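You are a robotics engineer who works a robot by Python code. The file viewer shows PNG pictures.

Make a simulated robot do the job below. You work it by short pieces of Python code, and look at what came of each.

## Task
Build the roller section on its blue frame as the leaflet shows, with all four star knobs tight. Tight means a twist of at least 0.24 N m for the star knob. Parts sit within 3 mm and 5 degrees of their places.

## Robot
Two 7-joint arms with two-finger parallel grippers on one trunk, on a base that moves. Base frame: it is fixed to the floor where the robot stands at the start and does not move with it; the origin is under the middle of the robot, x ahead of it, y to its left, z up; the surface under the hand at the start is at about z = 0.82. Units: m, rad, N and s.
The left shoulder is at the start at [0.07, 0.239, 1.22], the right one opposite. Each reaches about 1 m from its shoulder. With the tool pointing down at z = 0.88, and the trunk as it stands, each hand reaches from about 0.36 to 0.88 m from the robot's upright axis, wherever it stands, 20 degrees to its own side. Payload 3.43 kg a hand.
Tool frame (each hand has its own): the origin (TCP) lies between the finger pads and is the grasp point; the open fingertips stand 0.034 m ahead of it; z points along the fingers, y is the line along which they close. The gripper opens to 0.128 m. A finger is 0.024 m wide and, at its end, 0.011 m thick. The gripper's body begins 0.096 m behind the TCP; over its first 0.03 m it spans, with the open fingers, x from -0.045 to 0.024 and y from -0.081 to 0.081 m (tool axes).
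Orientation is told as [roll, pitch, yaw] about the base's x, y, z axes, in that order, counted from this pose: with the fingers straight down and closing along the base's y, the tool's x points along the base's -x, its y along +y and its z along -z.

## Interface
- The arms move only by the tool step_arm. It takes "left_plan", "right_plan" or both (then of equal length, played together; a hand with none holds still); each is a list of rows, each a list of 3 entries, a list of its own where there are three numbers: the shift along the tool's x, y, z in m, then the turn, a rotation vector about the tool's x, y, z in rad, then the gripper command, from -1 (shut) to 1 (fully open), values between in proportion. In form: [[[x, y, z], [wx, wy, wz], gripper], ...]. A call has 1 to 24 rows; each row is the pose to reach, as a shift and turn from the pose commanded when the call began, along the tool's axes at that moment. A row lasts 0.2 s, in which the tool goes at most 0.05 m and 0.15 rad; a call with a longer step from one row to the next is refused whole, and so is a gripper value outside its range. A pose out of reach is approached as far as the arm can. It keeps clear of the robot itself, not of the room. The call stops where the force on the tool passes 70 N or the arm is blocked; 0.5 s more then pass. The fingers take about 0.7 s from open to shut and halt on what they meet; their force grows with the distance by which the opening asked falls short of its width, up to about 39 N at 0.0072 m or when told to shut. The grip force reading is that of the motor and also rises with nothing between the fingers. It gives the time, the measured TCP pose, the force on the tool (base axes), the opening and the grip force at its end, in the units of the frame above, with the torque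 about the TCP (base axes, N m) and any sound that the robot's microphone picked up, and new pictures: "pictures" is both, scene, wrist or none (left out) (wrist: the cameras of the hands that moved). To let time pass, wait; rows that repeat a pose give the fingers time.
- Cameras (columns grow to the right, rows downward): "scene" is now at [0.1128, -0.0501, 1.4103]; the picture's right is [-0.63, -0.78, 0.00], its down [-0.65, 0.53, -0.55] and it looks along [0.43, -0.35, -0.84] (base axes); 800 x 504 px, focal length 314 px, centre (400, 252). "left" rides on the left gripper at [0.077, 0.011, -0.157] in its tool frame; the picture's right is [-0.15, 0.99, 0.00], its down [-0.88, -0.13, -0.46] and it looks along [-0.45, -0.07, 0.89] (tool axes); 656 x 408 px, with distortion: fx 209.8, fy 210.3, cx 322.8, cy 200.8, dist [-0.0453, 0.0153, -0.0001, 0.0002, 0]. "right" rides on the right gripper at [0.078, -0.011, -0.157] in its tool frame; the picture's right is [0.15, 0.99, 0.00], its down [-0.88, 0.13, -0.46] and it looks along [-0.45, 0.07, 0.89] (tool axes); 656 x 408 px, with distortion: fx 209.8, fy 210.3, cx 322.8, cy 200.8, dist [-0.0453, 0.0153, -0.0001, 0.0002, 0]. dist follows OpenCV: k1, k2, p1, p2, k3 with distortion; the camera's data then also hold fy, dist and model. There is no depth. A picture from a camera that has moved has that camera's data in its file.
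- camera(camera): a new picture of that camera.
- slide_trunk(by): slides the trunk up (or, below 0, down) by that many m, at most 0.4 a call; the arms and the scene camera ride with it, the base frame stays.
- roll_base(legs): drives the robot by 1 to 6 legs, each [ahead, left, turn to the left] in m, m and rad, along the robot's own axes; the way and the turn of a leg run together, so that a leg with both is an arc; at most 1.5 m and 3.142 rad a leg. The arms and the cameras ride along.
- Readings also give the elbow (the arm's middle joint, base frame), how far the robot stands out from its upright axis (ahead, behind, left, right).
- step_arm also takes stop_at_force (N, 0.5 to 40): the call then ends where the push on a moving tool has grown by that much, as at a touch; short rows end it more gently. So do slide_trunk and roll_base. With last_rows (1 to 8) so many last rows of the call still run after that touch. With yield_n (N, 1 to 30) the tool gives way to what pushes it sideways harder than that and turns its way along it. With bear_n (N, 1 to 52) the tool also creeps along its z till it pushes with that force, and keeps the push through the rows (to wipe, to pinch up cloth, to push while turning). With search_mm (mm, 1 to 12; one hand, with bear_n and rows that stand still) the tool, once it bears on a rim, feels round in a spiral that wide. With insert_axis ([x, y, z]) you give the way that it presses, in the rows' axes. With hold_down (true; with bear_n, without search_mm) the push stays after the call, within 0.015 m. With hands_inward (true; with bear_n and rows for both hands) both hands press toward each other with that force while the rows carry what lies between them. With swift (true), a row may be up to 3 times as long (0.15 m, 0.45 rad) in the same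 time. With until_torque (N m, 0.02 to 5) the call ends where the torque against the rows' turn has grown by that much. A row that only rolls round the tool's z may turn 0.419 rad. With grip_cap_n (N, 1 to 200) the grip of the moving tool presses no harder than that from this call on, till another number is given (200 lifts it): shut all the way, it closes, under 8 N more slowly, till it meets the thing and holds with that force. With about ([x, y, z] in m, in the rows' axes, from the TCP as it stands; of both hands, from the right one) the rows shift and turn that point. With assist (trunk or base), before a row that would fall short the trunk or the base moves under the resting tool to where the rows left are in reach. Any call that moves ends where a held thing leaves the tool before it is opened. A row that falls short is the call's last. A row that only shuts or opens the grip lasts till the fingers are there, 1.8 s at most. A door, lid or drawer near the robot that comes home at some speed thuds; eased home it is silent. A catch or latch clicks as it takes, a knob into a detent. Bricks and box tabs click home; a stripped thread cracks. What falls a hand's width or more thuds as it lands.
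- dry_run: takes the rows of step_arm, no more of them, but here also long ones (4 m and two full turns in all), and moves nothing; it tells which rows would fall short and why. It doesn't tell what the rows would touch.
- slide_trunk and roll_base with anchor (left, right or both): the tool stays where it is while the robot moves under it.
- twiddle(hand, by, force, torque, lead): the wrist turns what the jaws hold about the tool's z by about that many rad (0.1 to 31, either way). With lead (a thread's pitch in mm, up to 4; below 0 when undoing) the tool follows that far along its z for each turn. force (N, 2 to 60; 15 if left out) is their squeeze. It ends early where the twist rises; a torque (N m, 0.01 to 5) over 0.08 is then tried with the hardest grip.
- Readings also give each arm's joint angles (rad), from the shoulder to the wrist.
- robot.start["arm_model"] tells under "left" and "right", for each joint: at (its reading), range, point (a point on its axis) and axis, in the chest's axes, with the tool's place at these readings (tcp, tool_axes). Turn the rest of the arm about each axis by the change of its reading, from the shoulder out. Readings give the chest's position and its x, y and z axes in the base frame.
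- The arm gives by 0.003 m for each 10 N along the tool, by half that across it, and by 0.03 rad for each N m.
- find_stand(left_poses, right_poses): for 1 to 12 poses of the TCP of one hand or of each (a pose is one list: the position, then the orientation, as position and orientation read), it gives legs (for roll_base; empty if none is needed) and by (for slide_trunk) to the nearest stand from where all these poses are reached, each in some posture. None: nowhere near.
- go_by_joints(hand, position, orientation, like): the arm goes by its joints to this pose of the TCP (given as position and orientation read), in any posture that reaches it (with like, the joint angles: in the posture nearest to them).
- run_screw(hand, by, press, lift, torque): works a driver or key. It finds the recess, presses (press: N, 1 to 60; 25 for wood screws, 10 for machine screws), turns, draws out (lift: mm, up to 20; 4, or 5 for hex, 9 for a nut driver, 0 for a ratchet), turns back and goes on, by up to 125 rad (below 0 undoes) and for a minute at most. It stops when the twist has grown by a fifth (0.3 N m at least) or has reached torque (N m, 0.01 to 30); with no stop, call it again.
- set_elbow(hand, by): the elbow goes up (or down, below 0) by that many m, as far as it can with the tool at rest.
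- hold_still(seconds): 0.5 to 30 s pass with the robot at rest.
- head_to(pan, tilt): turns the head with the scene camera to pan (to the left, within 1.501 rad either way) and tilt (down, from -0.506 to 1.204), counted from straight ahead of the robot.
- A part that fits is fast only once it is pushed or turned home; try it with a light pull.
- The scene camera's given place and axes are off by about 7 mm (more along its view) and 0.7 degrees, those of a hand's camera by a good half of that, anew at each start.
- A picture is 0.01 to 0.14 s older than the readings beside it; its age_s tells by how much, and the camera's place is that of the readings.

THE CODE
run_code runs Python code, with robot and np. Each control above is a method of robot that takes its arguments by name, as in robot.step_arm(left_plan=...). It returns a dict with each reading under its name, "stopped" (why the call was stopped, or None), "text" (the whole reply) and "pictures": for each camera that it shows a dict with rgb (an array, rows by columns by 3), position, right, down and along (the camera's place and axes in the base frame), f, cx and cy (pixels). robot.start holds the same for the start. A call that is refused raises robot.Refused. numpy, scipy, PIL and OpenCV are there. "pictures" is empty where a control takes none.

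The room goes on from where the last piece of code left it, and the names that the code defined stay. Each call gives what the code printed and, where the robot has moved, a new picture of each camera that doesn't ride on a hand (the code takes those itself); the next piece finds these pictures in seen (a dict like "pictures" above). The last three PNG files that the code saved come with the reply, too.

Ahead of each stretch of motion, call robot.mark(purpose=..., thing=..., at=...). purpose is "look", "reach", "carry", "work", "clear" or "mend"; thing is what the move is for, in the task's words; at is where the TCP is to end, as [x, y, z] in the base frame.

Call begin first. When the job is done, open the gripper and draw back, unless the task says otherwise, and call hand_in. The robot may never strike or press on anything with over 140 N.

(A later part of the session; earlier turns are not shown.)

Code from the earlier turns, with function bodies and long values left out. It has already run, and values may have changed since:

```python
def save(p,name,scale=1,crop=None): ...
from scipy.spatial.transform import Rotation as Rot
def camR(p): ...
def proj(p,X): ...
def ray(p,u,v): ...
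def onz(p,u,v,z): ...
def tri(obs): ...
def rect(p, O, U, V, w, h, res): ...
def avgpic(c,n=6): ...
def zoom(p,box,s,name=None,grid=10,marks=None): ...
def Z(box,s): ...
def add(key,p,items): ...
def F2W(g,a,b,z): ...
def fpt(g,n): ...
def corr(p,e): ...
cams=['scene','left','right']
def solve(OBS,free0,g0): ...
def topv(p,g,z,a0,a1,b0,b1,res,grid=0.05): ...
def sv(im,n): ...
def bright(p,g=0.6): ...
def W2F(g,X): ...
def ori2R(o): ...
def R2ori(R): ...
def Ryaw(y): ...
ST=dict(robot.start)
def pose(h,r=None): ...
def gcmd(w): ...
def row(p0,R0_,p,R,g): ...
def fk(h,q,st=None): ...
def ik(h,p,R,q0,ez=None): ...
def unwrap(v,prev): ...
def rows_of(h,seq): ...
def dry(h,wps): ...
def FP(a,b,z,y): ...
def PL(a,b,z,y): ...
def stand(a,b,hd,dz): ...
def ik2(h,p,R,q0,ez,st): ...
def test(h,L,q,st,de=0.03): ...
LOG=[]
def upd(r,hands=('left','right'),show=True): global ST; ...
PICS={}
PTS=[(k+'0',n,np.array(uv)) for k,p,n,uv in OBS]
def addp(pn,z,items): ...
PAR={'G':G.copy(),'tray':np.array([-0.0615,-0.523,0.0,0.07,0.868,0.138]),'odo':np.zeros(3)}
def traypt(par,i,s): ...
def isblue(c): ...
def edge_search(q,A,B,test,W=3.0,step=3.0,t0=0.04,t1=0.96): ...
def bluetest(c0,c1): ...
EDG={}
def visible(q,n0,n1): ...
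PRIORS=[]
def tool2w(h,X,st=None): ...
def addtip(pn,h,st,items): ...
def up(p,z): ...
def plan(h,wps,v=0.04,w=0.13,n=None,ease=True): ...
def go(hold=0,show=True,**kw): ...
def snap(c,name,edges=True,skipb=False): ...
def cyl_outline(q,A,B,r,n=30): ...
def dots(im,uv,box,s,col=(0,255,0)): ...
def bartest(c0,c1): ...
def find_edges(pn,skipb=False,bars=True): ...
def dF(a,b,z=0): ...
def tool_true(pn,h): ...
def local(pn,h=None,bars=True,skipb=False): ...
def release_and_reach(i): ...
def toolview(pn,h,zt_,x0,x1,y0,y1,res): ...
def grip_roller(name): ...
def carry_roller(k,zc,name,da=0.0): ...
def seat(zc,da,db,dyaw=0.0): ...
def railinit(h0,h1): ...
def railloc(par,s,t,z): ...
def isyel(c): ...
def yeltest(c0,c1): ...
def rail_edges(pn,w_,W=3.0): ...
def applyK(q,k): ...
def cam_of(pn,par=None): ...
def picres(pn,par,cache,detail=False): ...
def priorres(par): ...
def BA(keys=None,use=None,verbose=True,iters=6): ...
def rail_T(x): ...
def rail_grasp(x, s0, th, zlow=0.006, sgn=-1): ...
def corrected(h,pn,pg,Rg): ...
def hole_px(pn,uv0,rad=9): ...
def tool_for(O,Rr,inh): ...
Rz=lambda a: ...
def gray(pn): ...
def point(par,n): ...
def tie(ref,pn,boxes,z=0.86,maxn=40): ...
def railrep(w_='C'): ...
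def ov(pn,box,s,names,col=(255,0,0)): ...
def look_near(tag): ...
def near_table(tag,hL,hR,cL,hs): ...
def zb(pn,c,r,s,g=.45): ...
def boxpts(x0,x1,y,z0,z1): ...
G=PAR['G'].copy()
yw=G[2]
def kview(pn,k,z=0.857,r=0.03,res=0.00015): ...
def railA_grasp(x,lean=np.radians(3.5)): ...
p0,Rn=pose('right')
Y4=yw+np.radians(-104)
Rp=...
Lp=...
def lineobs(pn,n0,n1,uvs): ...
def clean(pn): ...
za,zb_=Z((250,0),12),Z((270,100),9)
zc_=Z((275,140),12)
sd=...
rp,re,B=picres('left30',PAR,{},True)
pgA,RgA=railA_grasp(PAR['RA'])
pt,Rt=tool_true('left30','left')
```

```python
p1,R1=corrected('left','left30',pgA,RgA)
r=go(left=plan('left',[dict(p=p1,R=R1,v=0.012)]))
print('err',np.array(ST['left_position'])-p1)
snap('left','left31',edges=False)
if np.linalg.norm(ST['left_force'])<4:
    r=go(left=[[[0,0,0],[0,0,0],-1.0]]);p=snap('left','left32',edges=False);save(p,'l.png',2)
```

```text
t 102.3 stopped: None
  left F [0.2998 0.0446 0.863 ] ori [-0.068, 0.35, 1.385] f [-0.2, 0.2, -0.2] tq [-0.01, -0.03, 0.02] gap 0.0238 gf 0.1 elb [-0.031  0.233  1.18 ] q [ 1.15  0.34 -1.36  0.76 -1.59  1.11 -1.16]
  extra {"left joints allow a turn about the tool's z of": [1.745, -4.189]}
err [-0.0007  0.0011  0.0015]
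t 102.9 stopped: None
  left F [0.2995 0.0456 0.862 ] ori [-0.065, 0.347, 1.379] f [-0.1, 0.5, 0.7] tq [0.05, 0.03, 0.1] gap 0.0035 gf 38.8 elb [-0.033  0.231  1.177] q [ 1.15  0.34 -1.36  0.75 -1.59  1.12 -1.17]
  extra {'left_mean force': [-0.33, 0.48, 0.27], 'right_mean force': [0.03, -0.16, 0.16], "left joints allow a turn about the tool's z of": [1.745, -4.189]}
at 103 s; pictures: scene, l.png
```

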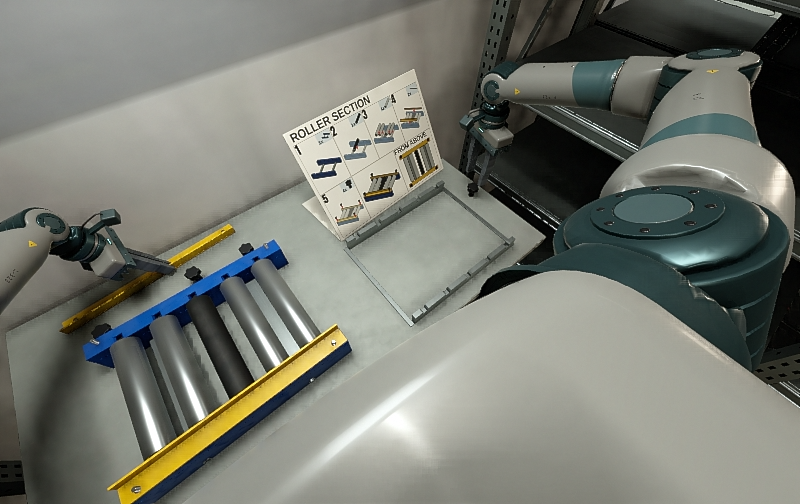

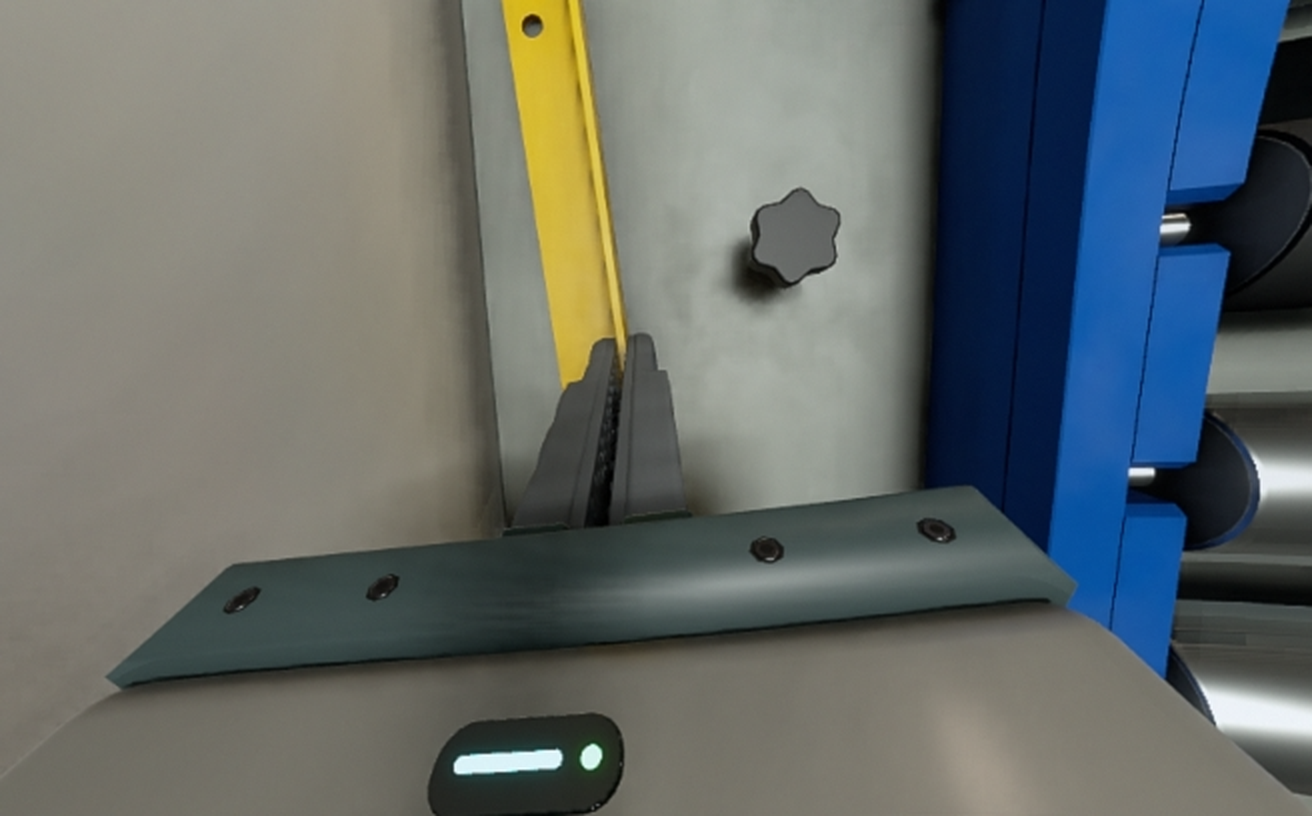

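```python
G=PAR['G'].copy();yw=G[2];ZB=G[3]+G[4];ZT=G[3]
PAR.setdefault('dleft32',np.zeros(6));PAR['dleft32']=PAR['dleft30'].copy()
PTS.append(('left32','k2',np.array([397.6,118.0])))
find_edges('left32',bars=False);clean('left32');BA(keys=['dleft32'],use=['left32'])
pt,Rt=tool_true('left32','left')
PAR['RC']=np.r_[PAR['RA'][:2],ZT+0.0014,-0.061,0,PAR['RA'][2]]
def inhand_prior(par):
    O,Rr=rail_T(par['RC']);return np.array([(Rr[:,2]@Rt[:,1])/0.003,par['RC'][4]/0.0005,(point(par,'Q,C,c,o,0')[2]-ZT)/0.0002])
PRIORS.append(inhand_prior);hA=hole_px('left32',(266,12.5));print(hA);PTS.append(('left32','Q,C,hn,h,1',hA[0]))
for it in range(2):
    rail_edges('left32','C');clean('left32');BA(keys=['RC'],use=['left32'],verbose=it==1)
PRIORS.pop();O,Rr=rail_T(PAR['RC']);INA=(Rt.T@(O-pt),Rt.T@Rr);print('in hand',INA[0],Rot.from_matrix(INA[1]).as_euler('xyz'))
print('flange mid in tool',Rt.T@(O+Rr@np.array([-0.03,0.022,0.015])-pt))
PTS.pop();EDG['left32']=[x for x in EDG['left32'] if x[0][0]!='Q']
RF=Rot.from_euler('z',yw+np.pi/2).as_matrix()
ph,Rh=tool_for(F2W(G,G[8],0,ZB+0.0145+0.007),RF,INA);print(W2F(G,ph),R2ori(Rh))
robot.mark(purpose='carry',thing='yellow rail',at=(ph-[0,0,0.0215]).tolist())
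p0,Rn=pose('left')
W=[dict(p=p0+[0,0,0.02],v=0.012),dict(p=p0+[0,0,0.12]+dF(-0.005,0),r=0.035,v=0.03),dict(p=up(ph,p0[2]+0.12),R=Rh,r=0.015,v=0.035),dict(p=ph,v=0.012)]
Lp=plan('left',W);print(len(Lp));print(robot.dry_run(left_plan=Lp)['text'])
r=go(left=Lp)
for c in['scene','left']: snap(c,c+'33',edges=False)
save(PICS['left33'][1],'l.png',2);print(hole_px('left33',(266,12.5)))
sv(np.vstack([np.hstack([zoom(PICS['scene'+t][1],(65,315,135,370),10,None,grid=10),zoom(PICS['scene'+t][1],(230,220,300,275),10,None,grid=10)]) for t in['30','33']]),'a.png')
```

```text
left32 pts 1 0.46 edges 5 0.4 [-1.2 -0.8 -1.2  0.7 -0.2  2.9]
cost 30.03612160445131
(array([265.7721,  12.7195]), np.float64(93.18461538461538))
left32 pts 2 0.35 edges 64 0.07 [-1.2 -0.8 -1.2  0.7 -0.2  2.9]
RC [ 0.804  -0.1575  0.8198 -0.0614  0.      1.4081] +- [0.4 0.5 0.2 3.  0.5 3.3]
cost 31.54476245364417
in hand [-0.0336 -0.0217  0.0355] [3.1401 0.3476 3.1373]
flange mid in tool [-0.0002  0.0002  0.0317]
[ 0.1303 -0.0194  0.9591] [0.     0.3476 1.3063]
13
every row is in reach
t 106.3 stopped: None
  left F [ 0.1304 -0.0207  0.9574] ori [-0.003, 0.356, 1.31] f [-0.1, 1.0, -3.5] tq [-0.03, 0.03, 0.0] gap 0.0035 gf 39.2 elb [-0.071  0.338  1.205] q [ 1.19  0.6  -1.42  1.66 -1.71  1.22 -0.56]
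  extra {"left joints allow a turn about the tool's z of": [2.443, -3.665]}
(array([265.9221,  12.3325]), np.float64(86.19848687138406))
at 106 s; pictures: scene, l.png, a.png
```

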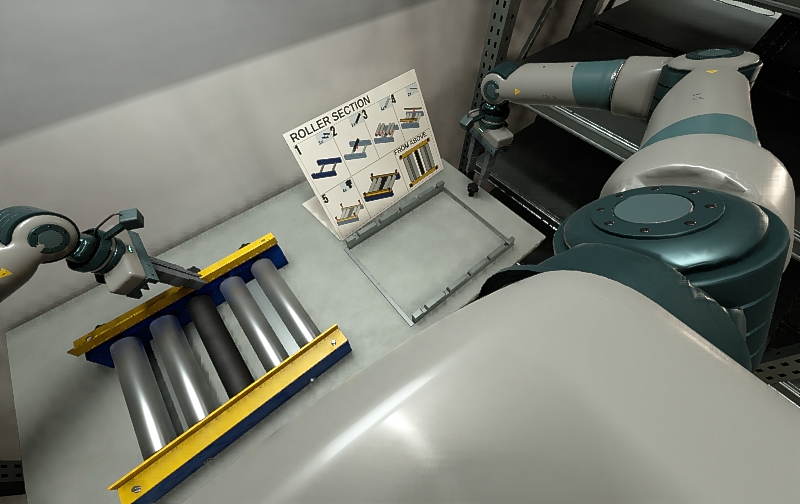

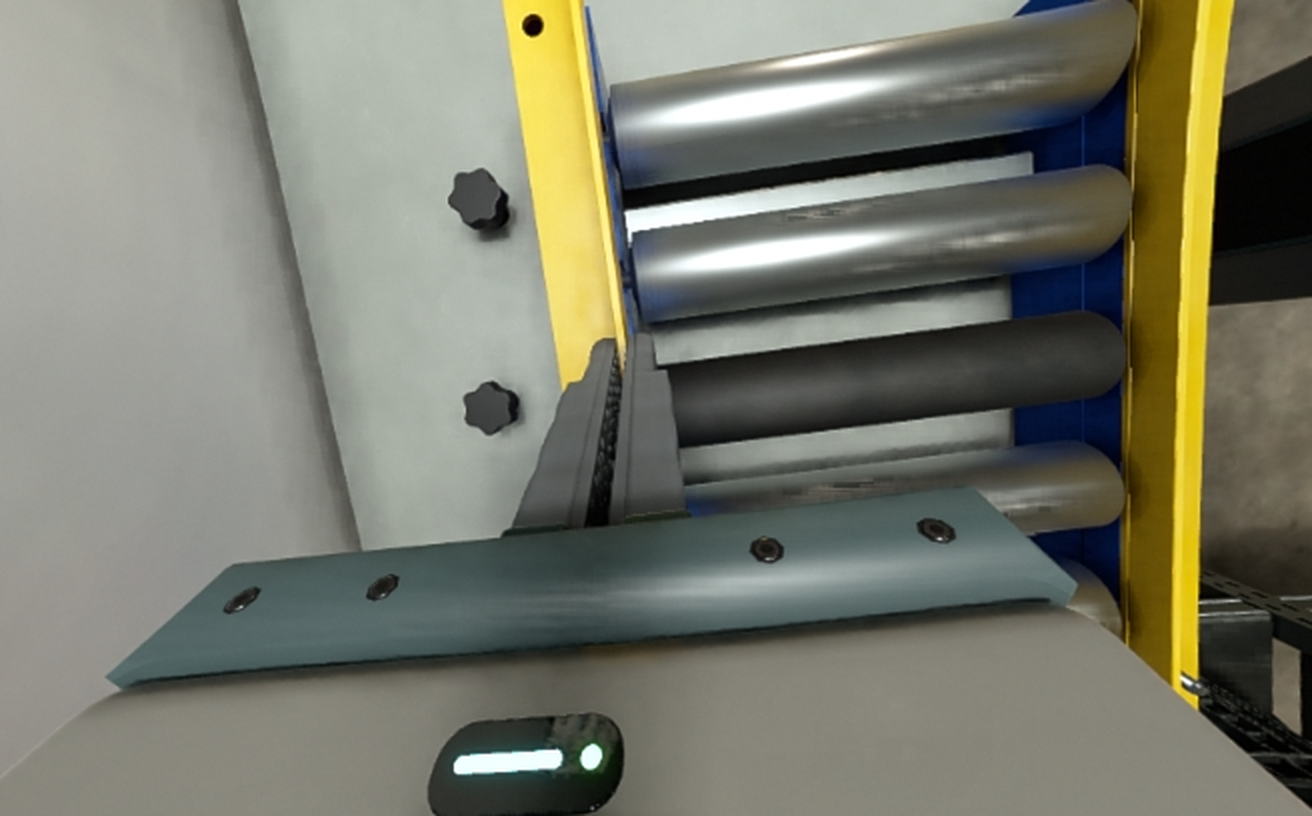

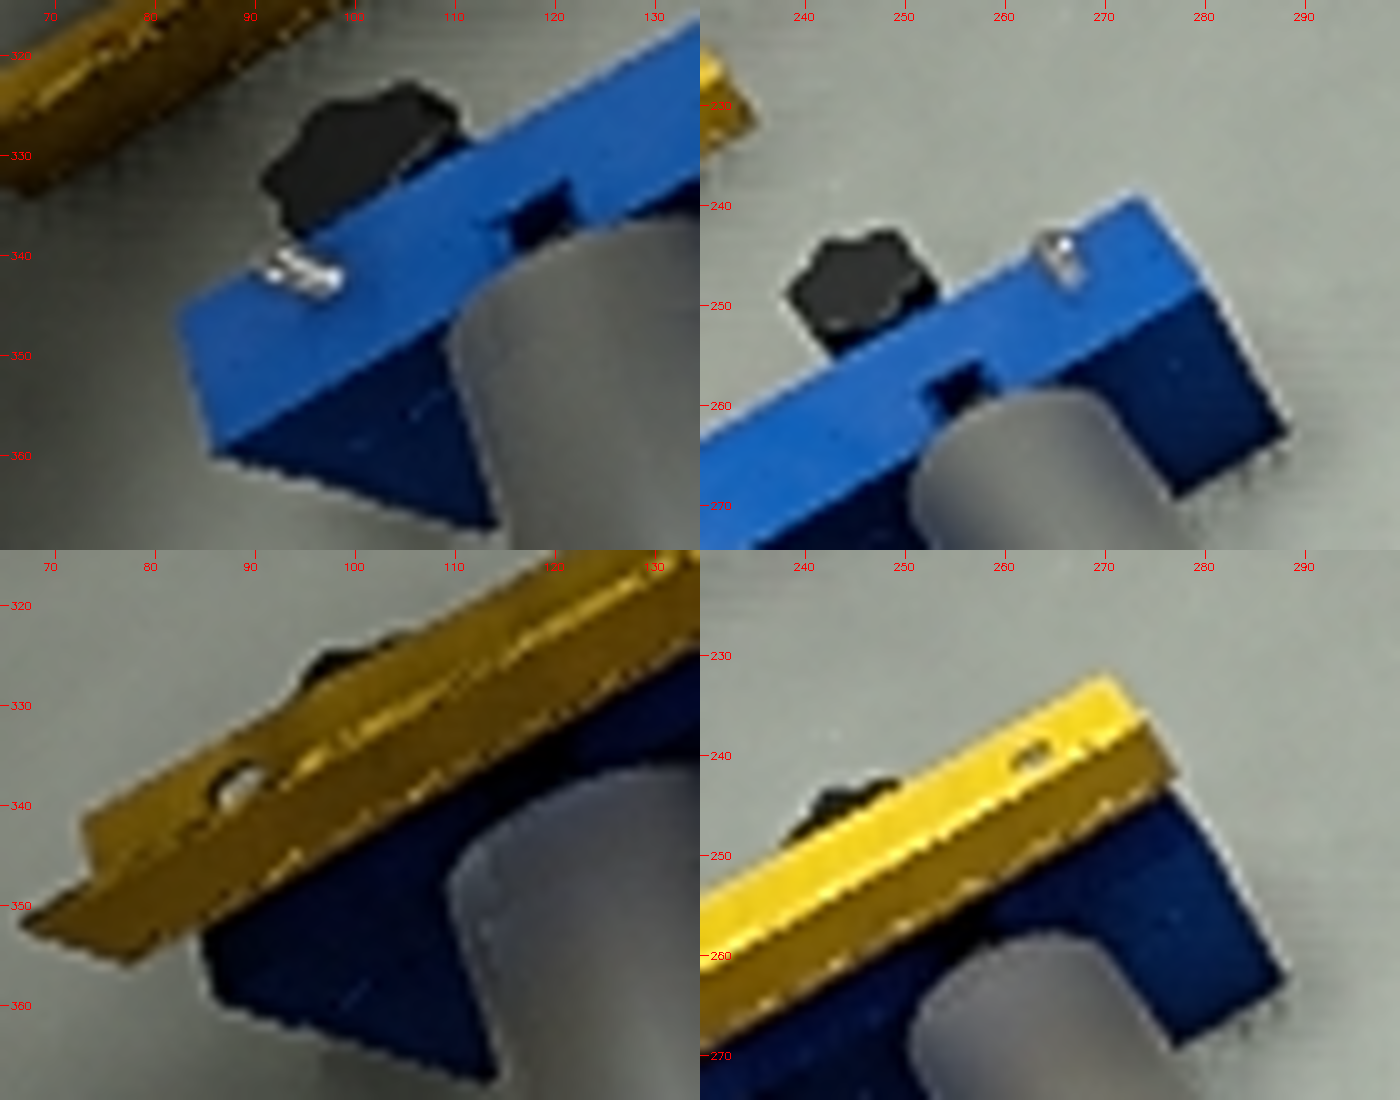

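```python
zoom(bright(PICS['left33'][1],.7),(215,0,335,125),9,'a.png',grid=10)
zoom(bright(PICS['left33'][1],.7),(215,110,345,230),9,'b.png',grid=10)
zoom(bright(PICS['left33'][1],.7),(480,0,640,370),4,'c.png',grid=20)
```

```text
at 106 s; pictures: a.png, b.png, c.png
```

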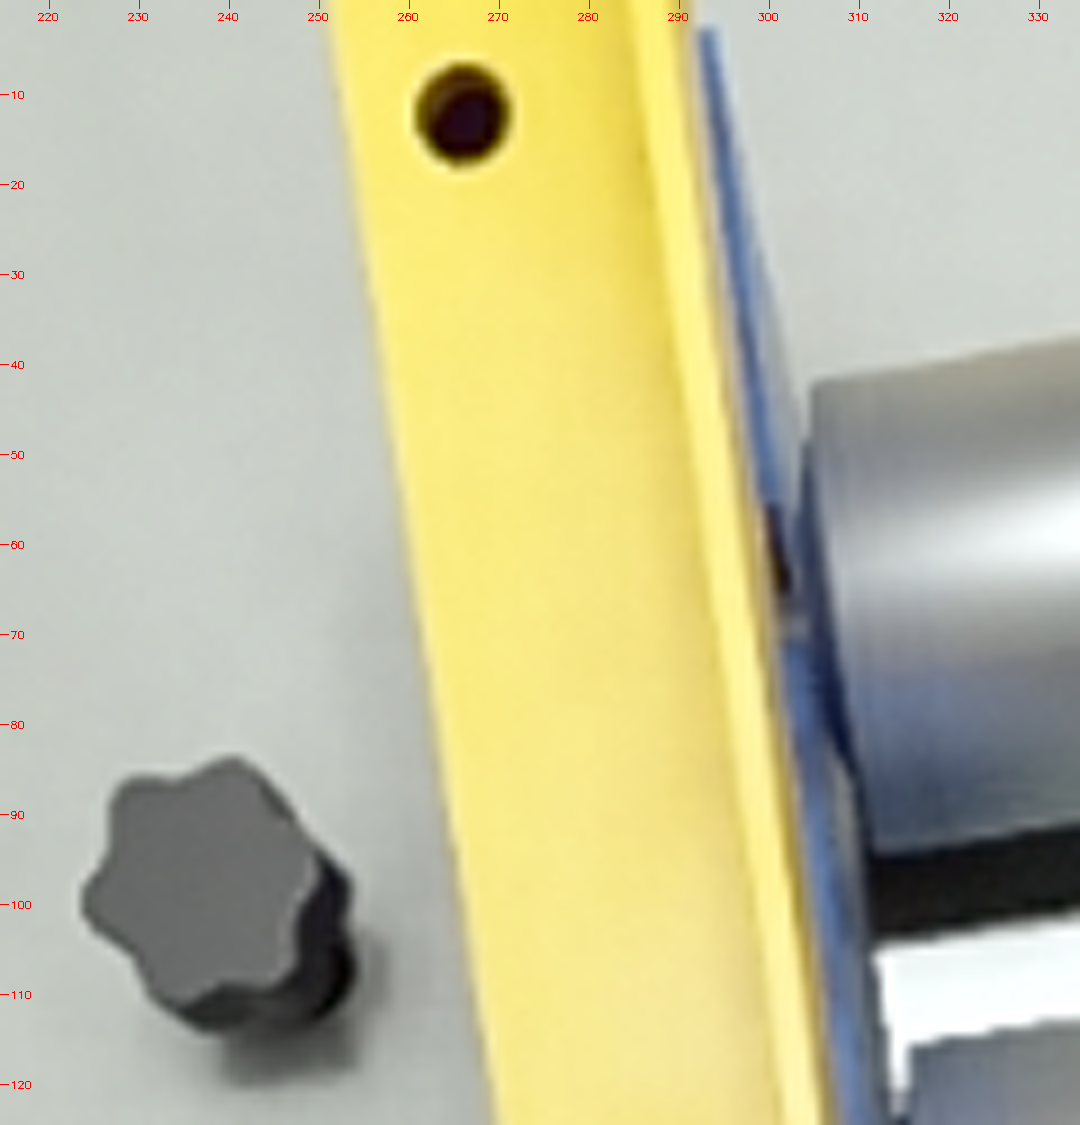

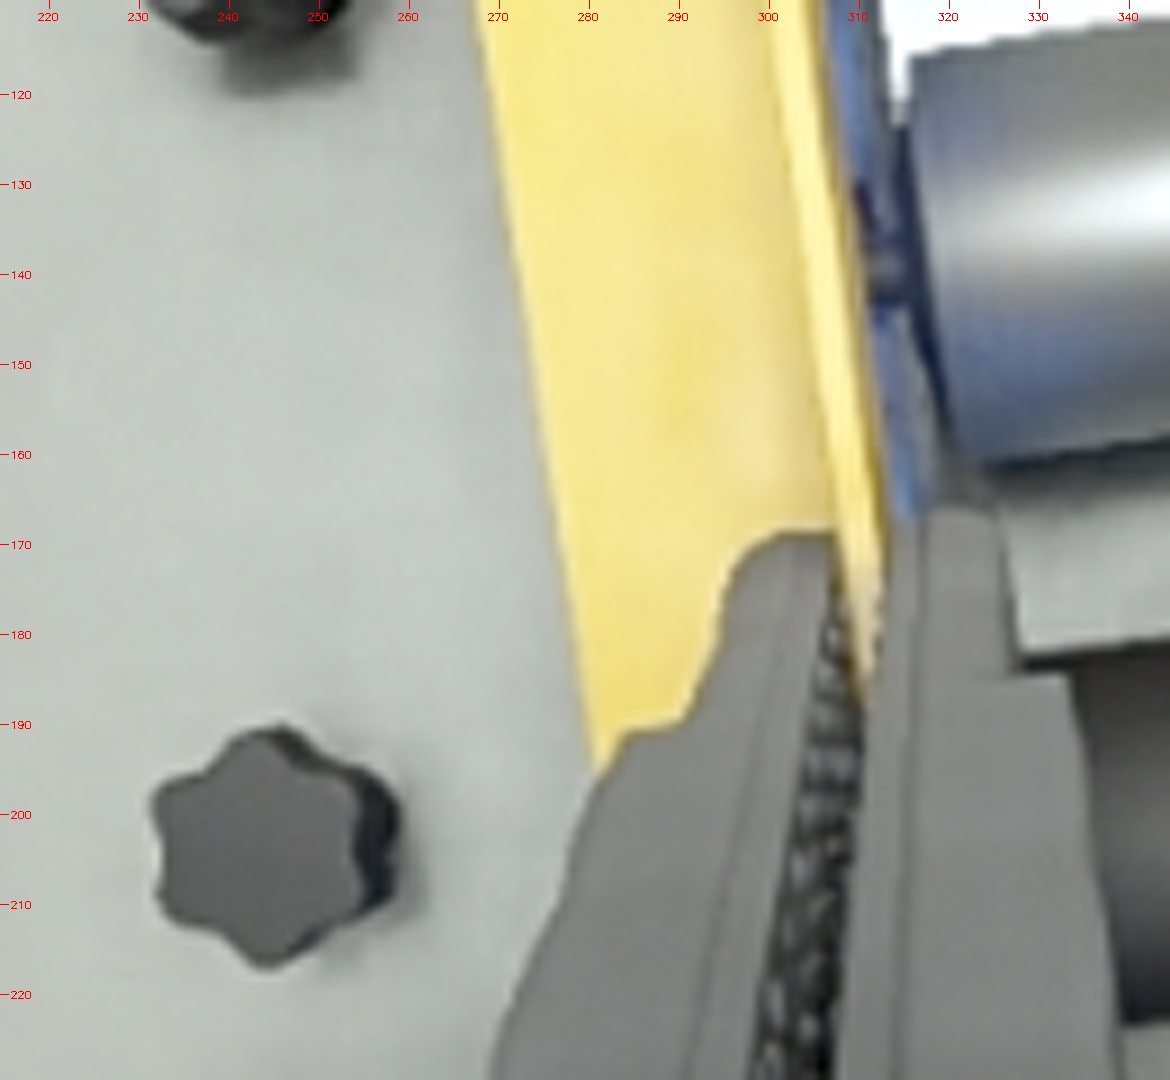

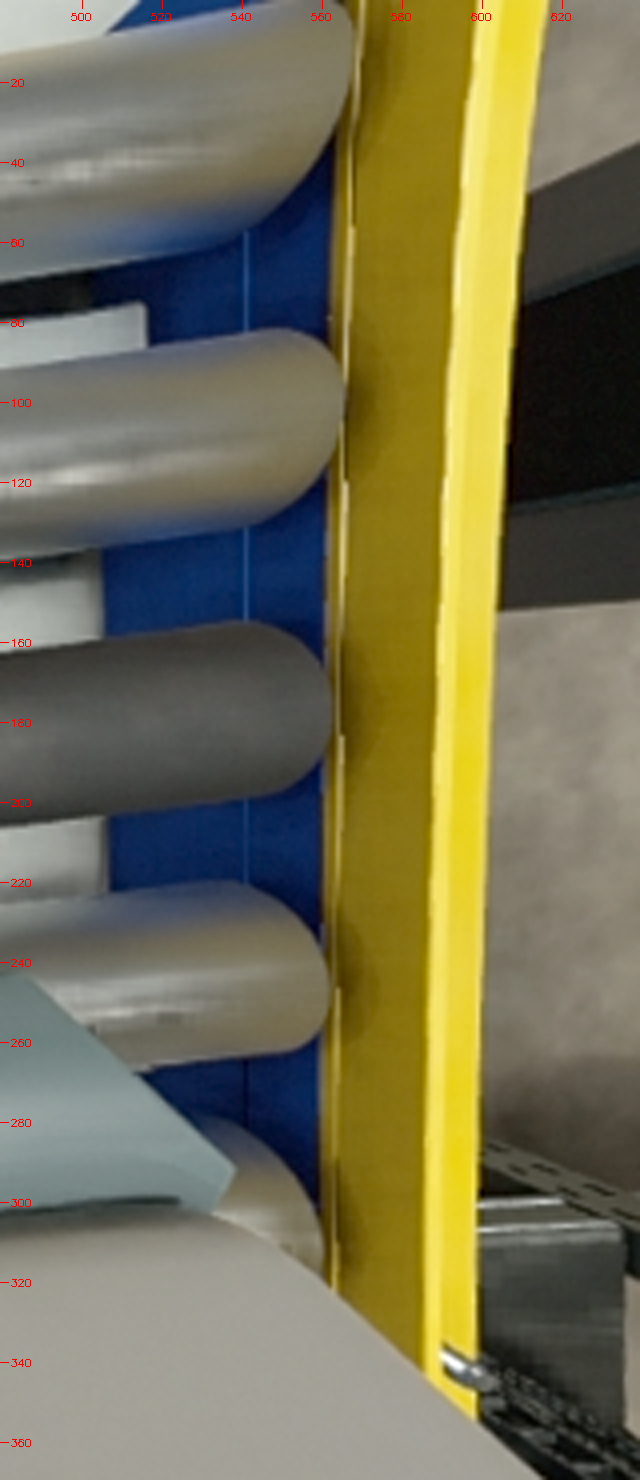

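```python
za,zb_,zc_=Z((215,0),9),Z((215,110),9),Z((480,0),4)
for pn in['left33','scene33']: PAR.setdefault('d'+pn,np.zeros(6))
addp('left33',za,[('FRit',717,27),('k3',203,880),('S,F,-2,r,m',783,503),('S,F,-2,l,m',803,637)])
addp('left33',zb_,[('k2',258,850),('S,F,-1,r,m',873,183),('S,F,-1,l,m',893,311)]);addp('left33',zc_,[('NLs1',478,1379)])
EDG['left33']=[lineobs('left33','NRit','NLit',[zc_(332,200),zc_(326,550),zc_(322,850),zc_(319,1100)]),lineobs('left33','FRit','FLit',[za(727,100),za(752,280),za(779,460),zb_(908,400),zb_(921,490)])]
sd=BA(keys=['dleft33','k3']+['d'+pn for pn in['left1','scene0']],use=['left33','left1','scene0'])
print(picres('left33',PAR,{},True)[0].round(1))
pt,Rt=tool_true('left33','left');PAR['RC']=np.r_[pt+Rt@INA[0],Rot.from_matrix(Rt@INA[1]).as_euler('xyz')];print('by the left camera');railrep()
local('scene30',bars=False);clean('scene30');BA(keys=['dscene30'],use=['scene30'],verbose=False)
def far_tie(pn):
    PAR.setdefault('d'+pn,np.zeros(6));tie('scene30',pn,[(80,345,360,504),(245,255,520,350),(280,60,440,250)]);find_edges(pn,bars=False);clean(pn);BA(keys=['d'+pn],use=[pn],verbose=False)
far_tie('scene33')
zl,zr=Z((65,315-55),10),Z((230-70,220-55),10)
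obs={'Q,C,f,e,1':zl(81,818),'Q,C,f,o,2':zl(17,921),'Q,C,f,o,0':zl(130,968),'Q,C,hf,h,1':zl(238,790),'Q,C,n,e,1':zr(1107,672),'Q,C,n,o,2':zr(1149,720),'Q,C,n,o,0':zr(1178,777),'Q,C,hn,h,1':zr(1032,757)}
q=cam_of('scene33')
for n,uv in obs.items():
    X=point(PAR,n);print(n,'px',(uv-proj(q,X)[0]).round(1),'mm',((W2F(G,onz(q,*uv,X[2]))-W2F(G,X))[:2]*1000).round(1))
zl,zr=Z((65,315),10),Z((230-70,220),10);q=cam_of('scene30')
for n,uv in {'FLot':zl(173,315),'FLit':zl(210,457),'FRot':zr(1140,192),'FRit':zr(1204,288),'FLs1':zl(276,258),'FRs1':zr(1056,241)}.items():
    X=point(PAR,n);print(n,'px',(uv-proj(q,X)[0]).round(1),'mm',((W2F(G,onz(q,*uv,X[2]))-W2F(G,X))[:2]*1000).round(1))
```

```text
left33 pts 8 0.54 edges 9 0.21 [-1.5  1.2 -0.7  0.3 -3.8 -0.1]
left1 pts 32 0.51 edges 244 0.09 [ 0.3  0.4 -0.3 -1.5 -0.6  0.7]
scene0 pts 25 0.46 edges 346 0.1 [ 0.2 -0.4  0.8 -0.6 -0.6  0.5]
k3 [ 0.217  -0.1431  0.8545] +- [0.7 0.7 0.3]
cost 110.55924429350623
[ 0.2 -0.4  0.2  0.1  0.   0.2 -0.   1.6  0.6 -0.5 -0.1 -0.3 -0.2  1.   0.2 -0.3]
by the left camera
hn at b=-0.185 off stud top (a,b,z) mm [ 1.9 -0.5  7.4]
hf at b=+0.185 off stud top (a,b,z) mm [-0.  -0.5  4.6]
euler [0.0009 0.0077 1.576 ]
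scene30 pts 0  edges 217 0.24 [ 0.4  0.3 -0.6  0.4 -0.2 -0.3]
cost 37.79274572076271
tie scene33 142 shift [-0.1661 -0.1442] [0.0653 0.1043]
Q,C,f,e,1 px [ 0.  -0.8] mm [ 1.6 -0.3]
Q,C,f,o,2 px [-1. -2.] mm [5.5 0.8]
Q,C,f,o,0 px [-0.3 -0.6] mm [1.6 0.3]
Q,C,hf,h,1 px [ 0. -0.] mm [ 0.  -0.1]
Q,C,n,e,1 px [ 0.6 -0. ] mm [-0.8 -1.3]
Q,C,n,o,2 px [0.6 0.2] mm [-1.6 -0.8]
Q,C,n,o,0 px [0.3 0.3] mm [-1.3 -0.1]
Q,C,hn,h,1 px [ 0.5 -0. ] mm [-0.7 -1. ]
FLot px [-0.4  0.4] mm [-0.4  0.8]
FLit px [-0.4  0.5] mm [-0.7  0.8]
FRot px [ 0.4 -0.1] mm [-0.5 -0.9]
FRit px [0.  0.3] mm [-0.9  0.4]
FLs1 px [0.8 0.2] mm [-1.4 -1.2]
FRs1 px [1.1 0. ] mm [-1.8 -2.1]
at 106 s; pictures: none, as the robot has not moved
```

```python
def rail_rows(h,inh,est,seq):
    """est: rail pose now (O,R) ; seq: list of (O,R) wanted; rows move the tool by the same rigid motion"""
    p0,Rn=pose(h);out=[]
    for O,Rr in seq:
        D=Rr@est[1].T;out.append(row(p0,Rn,O+D@(p0-est[0]),D@Rn,-1))
    return out
def far_pose(aR,aL,b,zR,zL):
    A=F2W(G,G[8]+aR,-G[9]+b,ZB+G[10]+zR);B=F2W(G,G[8]+aL,G[9]+b,ZB+G[10]+zL);u=(B-A)/np.linalg.norm(B-A);t=np.cross([0,0,1],u);t/=np.linalg.norm(t)
    return (A+B)/2,np.array([u,t,np.cross(u,t)]).T
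est=far_pose(0.0017,0.0007,-0.0006,0.007,0.005)
seq=[far_pose(0,0,0,zR,zL) for zR,zL in[(.004,.005),(.002,.005),(.001,.004),(0,.003),(-.001,.002),(-.0025,.001),(-.004,0),(-.005,-.001),(-.006,-.0025),(-.007,-.004)]]
r=go(left=rail_rows('left',INA,est,seq),stop_at_force=3.0)
def look_far(tag):
    for c in['scene','left']: snap(c,c+tag,edges=False)
    sv(np.hstack([zoom(PICS['scene'+tag][1],(65,315,135,370),10,None,grid=10),zoom(PICS['scene'+tag][1],(230,220,300,275),10,None,grid=10)]),'a.png')
    sv(np.hstack([zoom(bright(PICS['left'+tag][1],.6),(252,0,282,30),24,None,grid=5),zoom(bright(PICS['left'+tag][1],.7),(240,0,360,120),6,None,grid=10)]),'b.png')
look_far('34')
```

```text
t 108.7 stopped: stopped in row 10 (left hand): the force on the tool changed by as much as was asked; the commanded pose now lies on the row's line, as far along as the tool got
  left F [ 0.129  -0.0201  0.9513] ori [-0.004, 0.337, 1.306] f [0.3, 1.1, -2.5] tq [-0.06, 0.02, 0.05] gap 0.0035 gf 38.6 elb [-0.07   0.335  1.206] q [ 1.18  0.6  -1.43  1.66 -1.72  1.23 -0.55]
  extra {"left joints allow a turn about the tool's z of": [2.443, -3.665], 'stopped in row 10 (left hand)': "the force on the tool changed by as much as was asked; the commanded pose now lies on the row's line, as far along as the tool got"}
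at 109 s; pictures: scene, a.png, b.png
```

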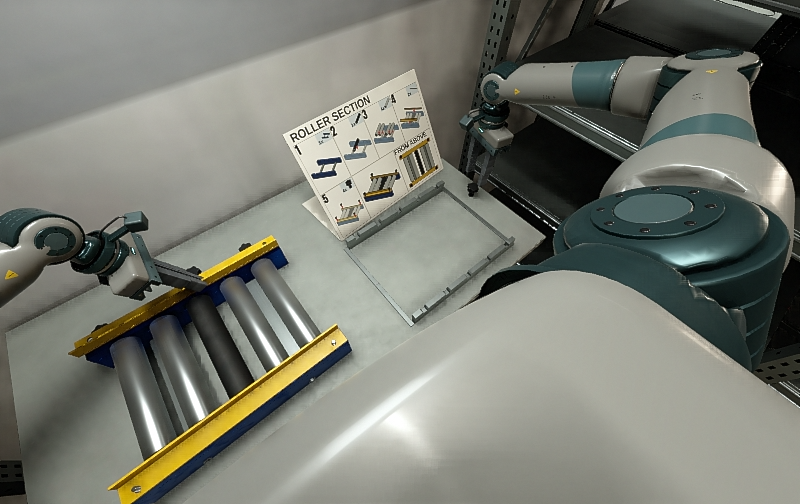

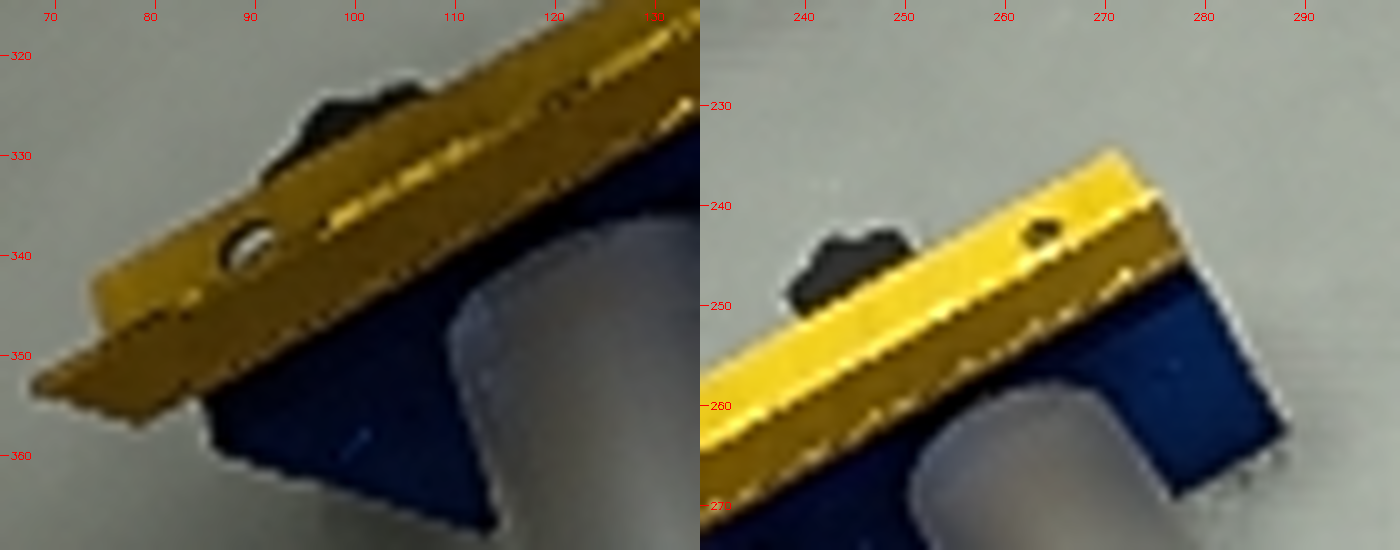

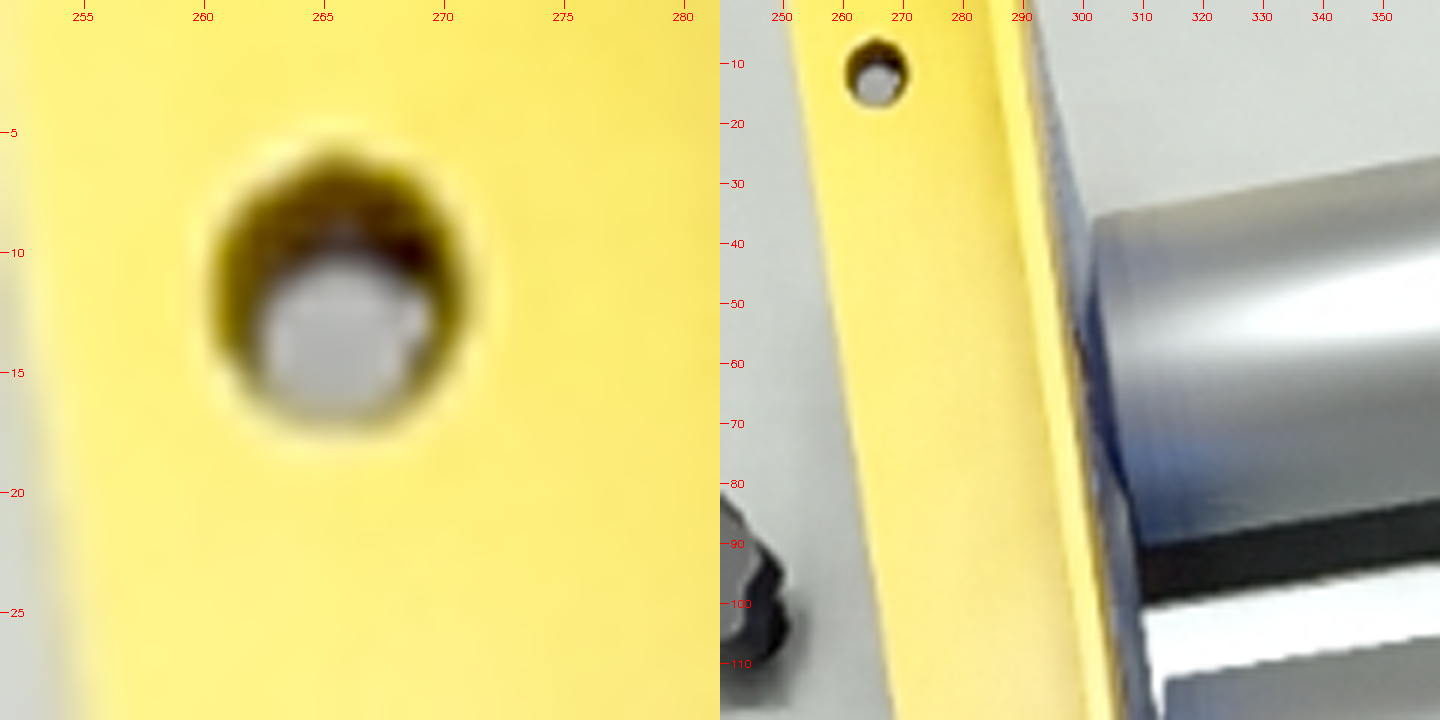

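```python
est=far_pose(0,0,0,-0.0018,0.0028)
seq=[far_pose(0,0,0,zR,zL) for zR,zL in[(-.0025,.001),(-.003,-.001),(-.004,-.003),(-.0045,-.004),(-.0045,-.004),(-.0045,-.004)]]
r=go(left=rail_rows('left',INA,est,seq));look_far('35')
def ftF(h):
    f=np.array(LOG[-1].get(h+'_mean force',ST[h+'_force']));t=np.array(ST[h+'_ft_torque']);Rf=Rz(-yw);print('force a,b,z',Rf@f,'torque',Rf@t)
ftF('left')
```

```text
t 109.9 stopped: None
  left F [ 0.1296 -0.0196  0.9488] ori [0.003, 0.346, 1.306] f [0.7, -0.7, -2.0] tq [-0.07, -0.03, 0.15] gap 0.0035 gf 38.9 elb [-0.068  0.337  1.204] q [ 1.18  0.6  -1.43  1.65 -1.72  1.22 -0.57]
  extra {'left_mean force': [1.03, -0.56, -2.26], 'right_mean force': [0.17, -0.09, -0.46], "left joints allow a turn about the tool's z of": [2.443, -3.665]}
force a,b,z [ 1.1395 -0.2758 -2.26  ] torque [-0.0599 -0.047   0.15  ]
at 110 s; pictures: scene, a.png, b.png
```

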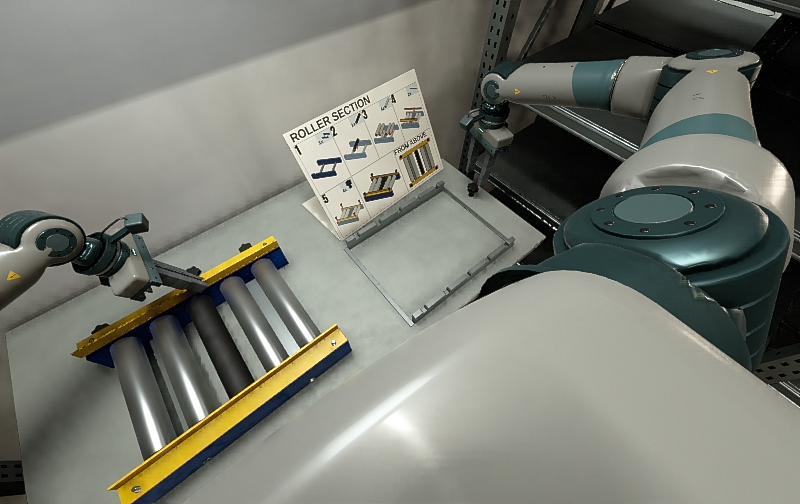

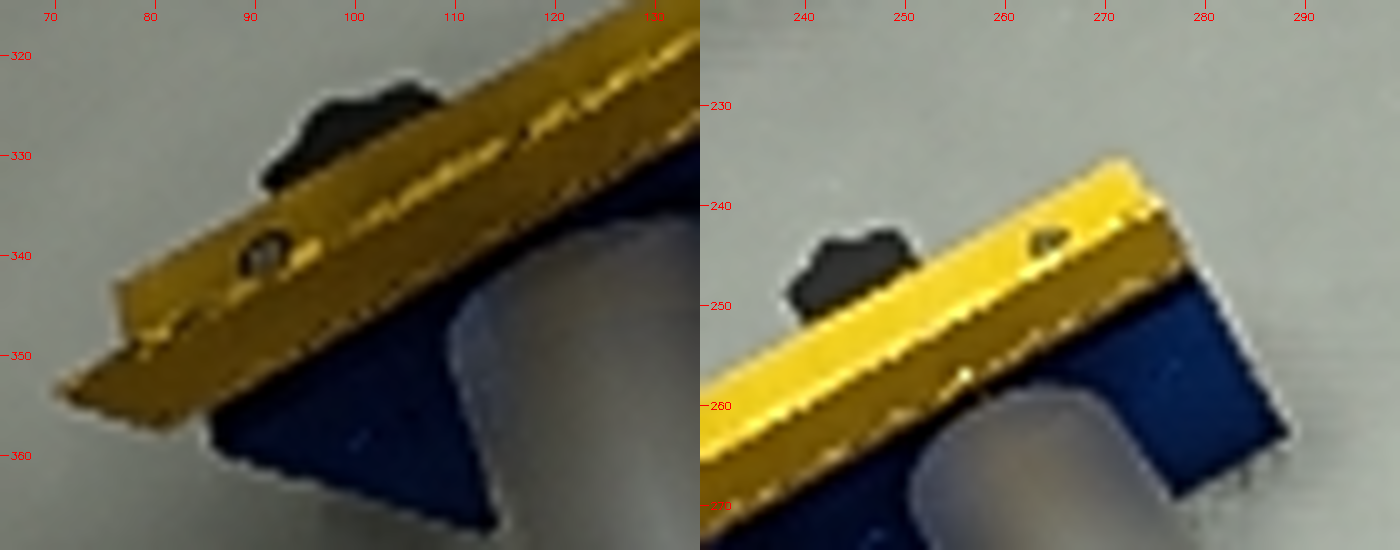

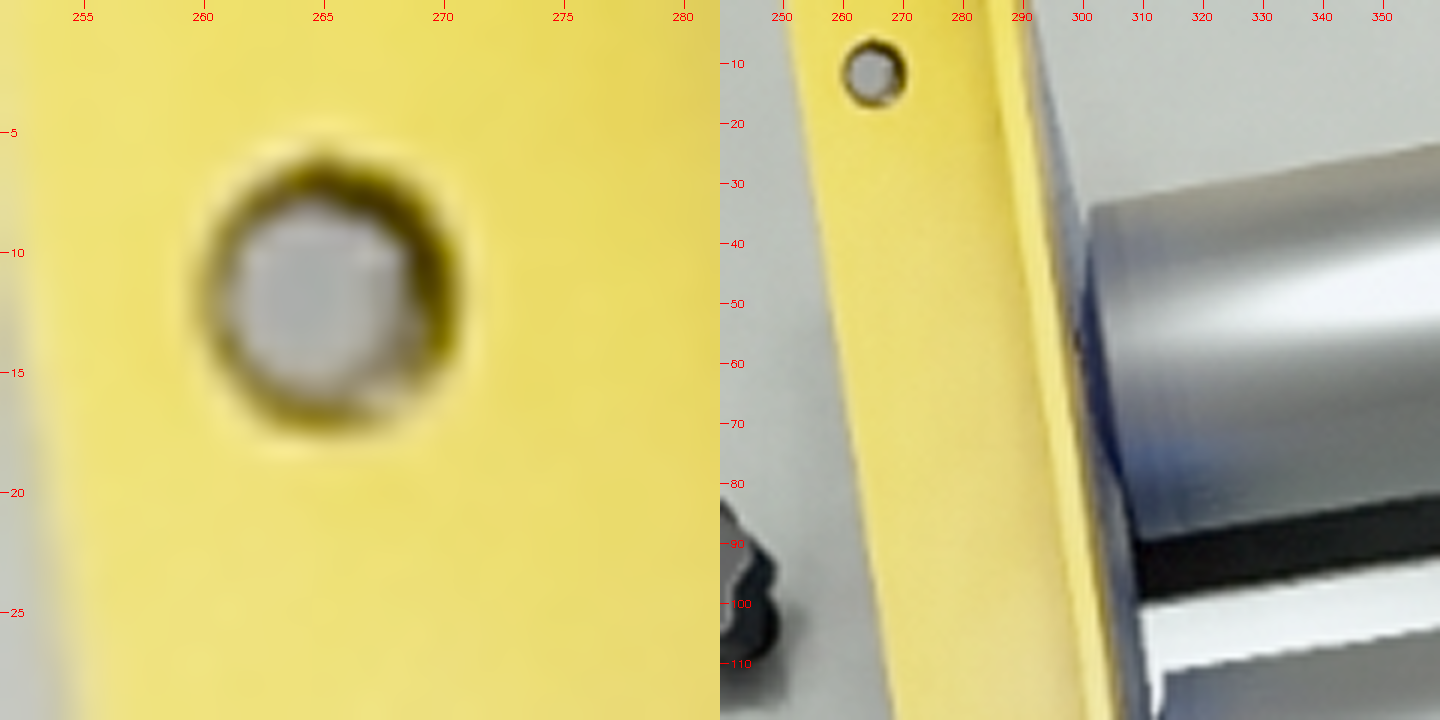

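```python
est=far_pose(-0.0004,0,0,-0.004,-0.002)
seq=[far_pose(0,0,0,z,z) for z in np.arange(-0.005,-0.0175,-0.002)]
r=go(left=rail_rows('left',INA,est,seq),stop_at_force=9.0);look_far('36');ftF('left')
```

```text
t 111.6 stopped: None
  left F [ 0.1286 -0.0193  0.9375] ori [-0.004, 0.346, 1.306] f [-0.6, 0.3, 1.9] tq [0.21, 0.05, 0.03] gap 0.0035 gf 39.0 elb [-0.071  0.335  1.197] q [ 1.16  0.6  -1.43  1.64 -1.73  1.2  -0.58]
  extra {"left joints allow a turn about the tool's z of": [2.269, -3.665]}
force a,b,z [-0.657   0.1353  1.9   ] torque [0.19   0.1024 0.03  ]
at 112 s; pictures: scene, a.png, b.png
```

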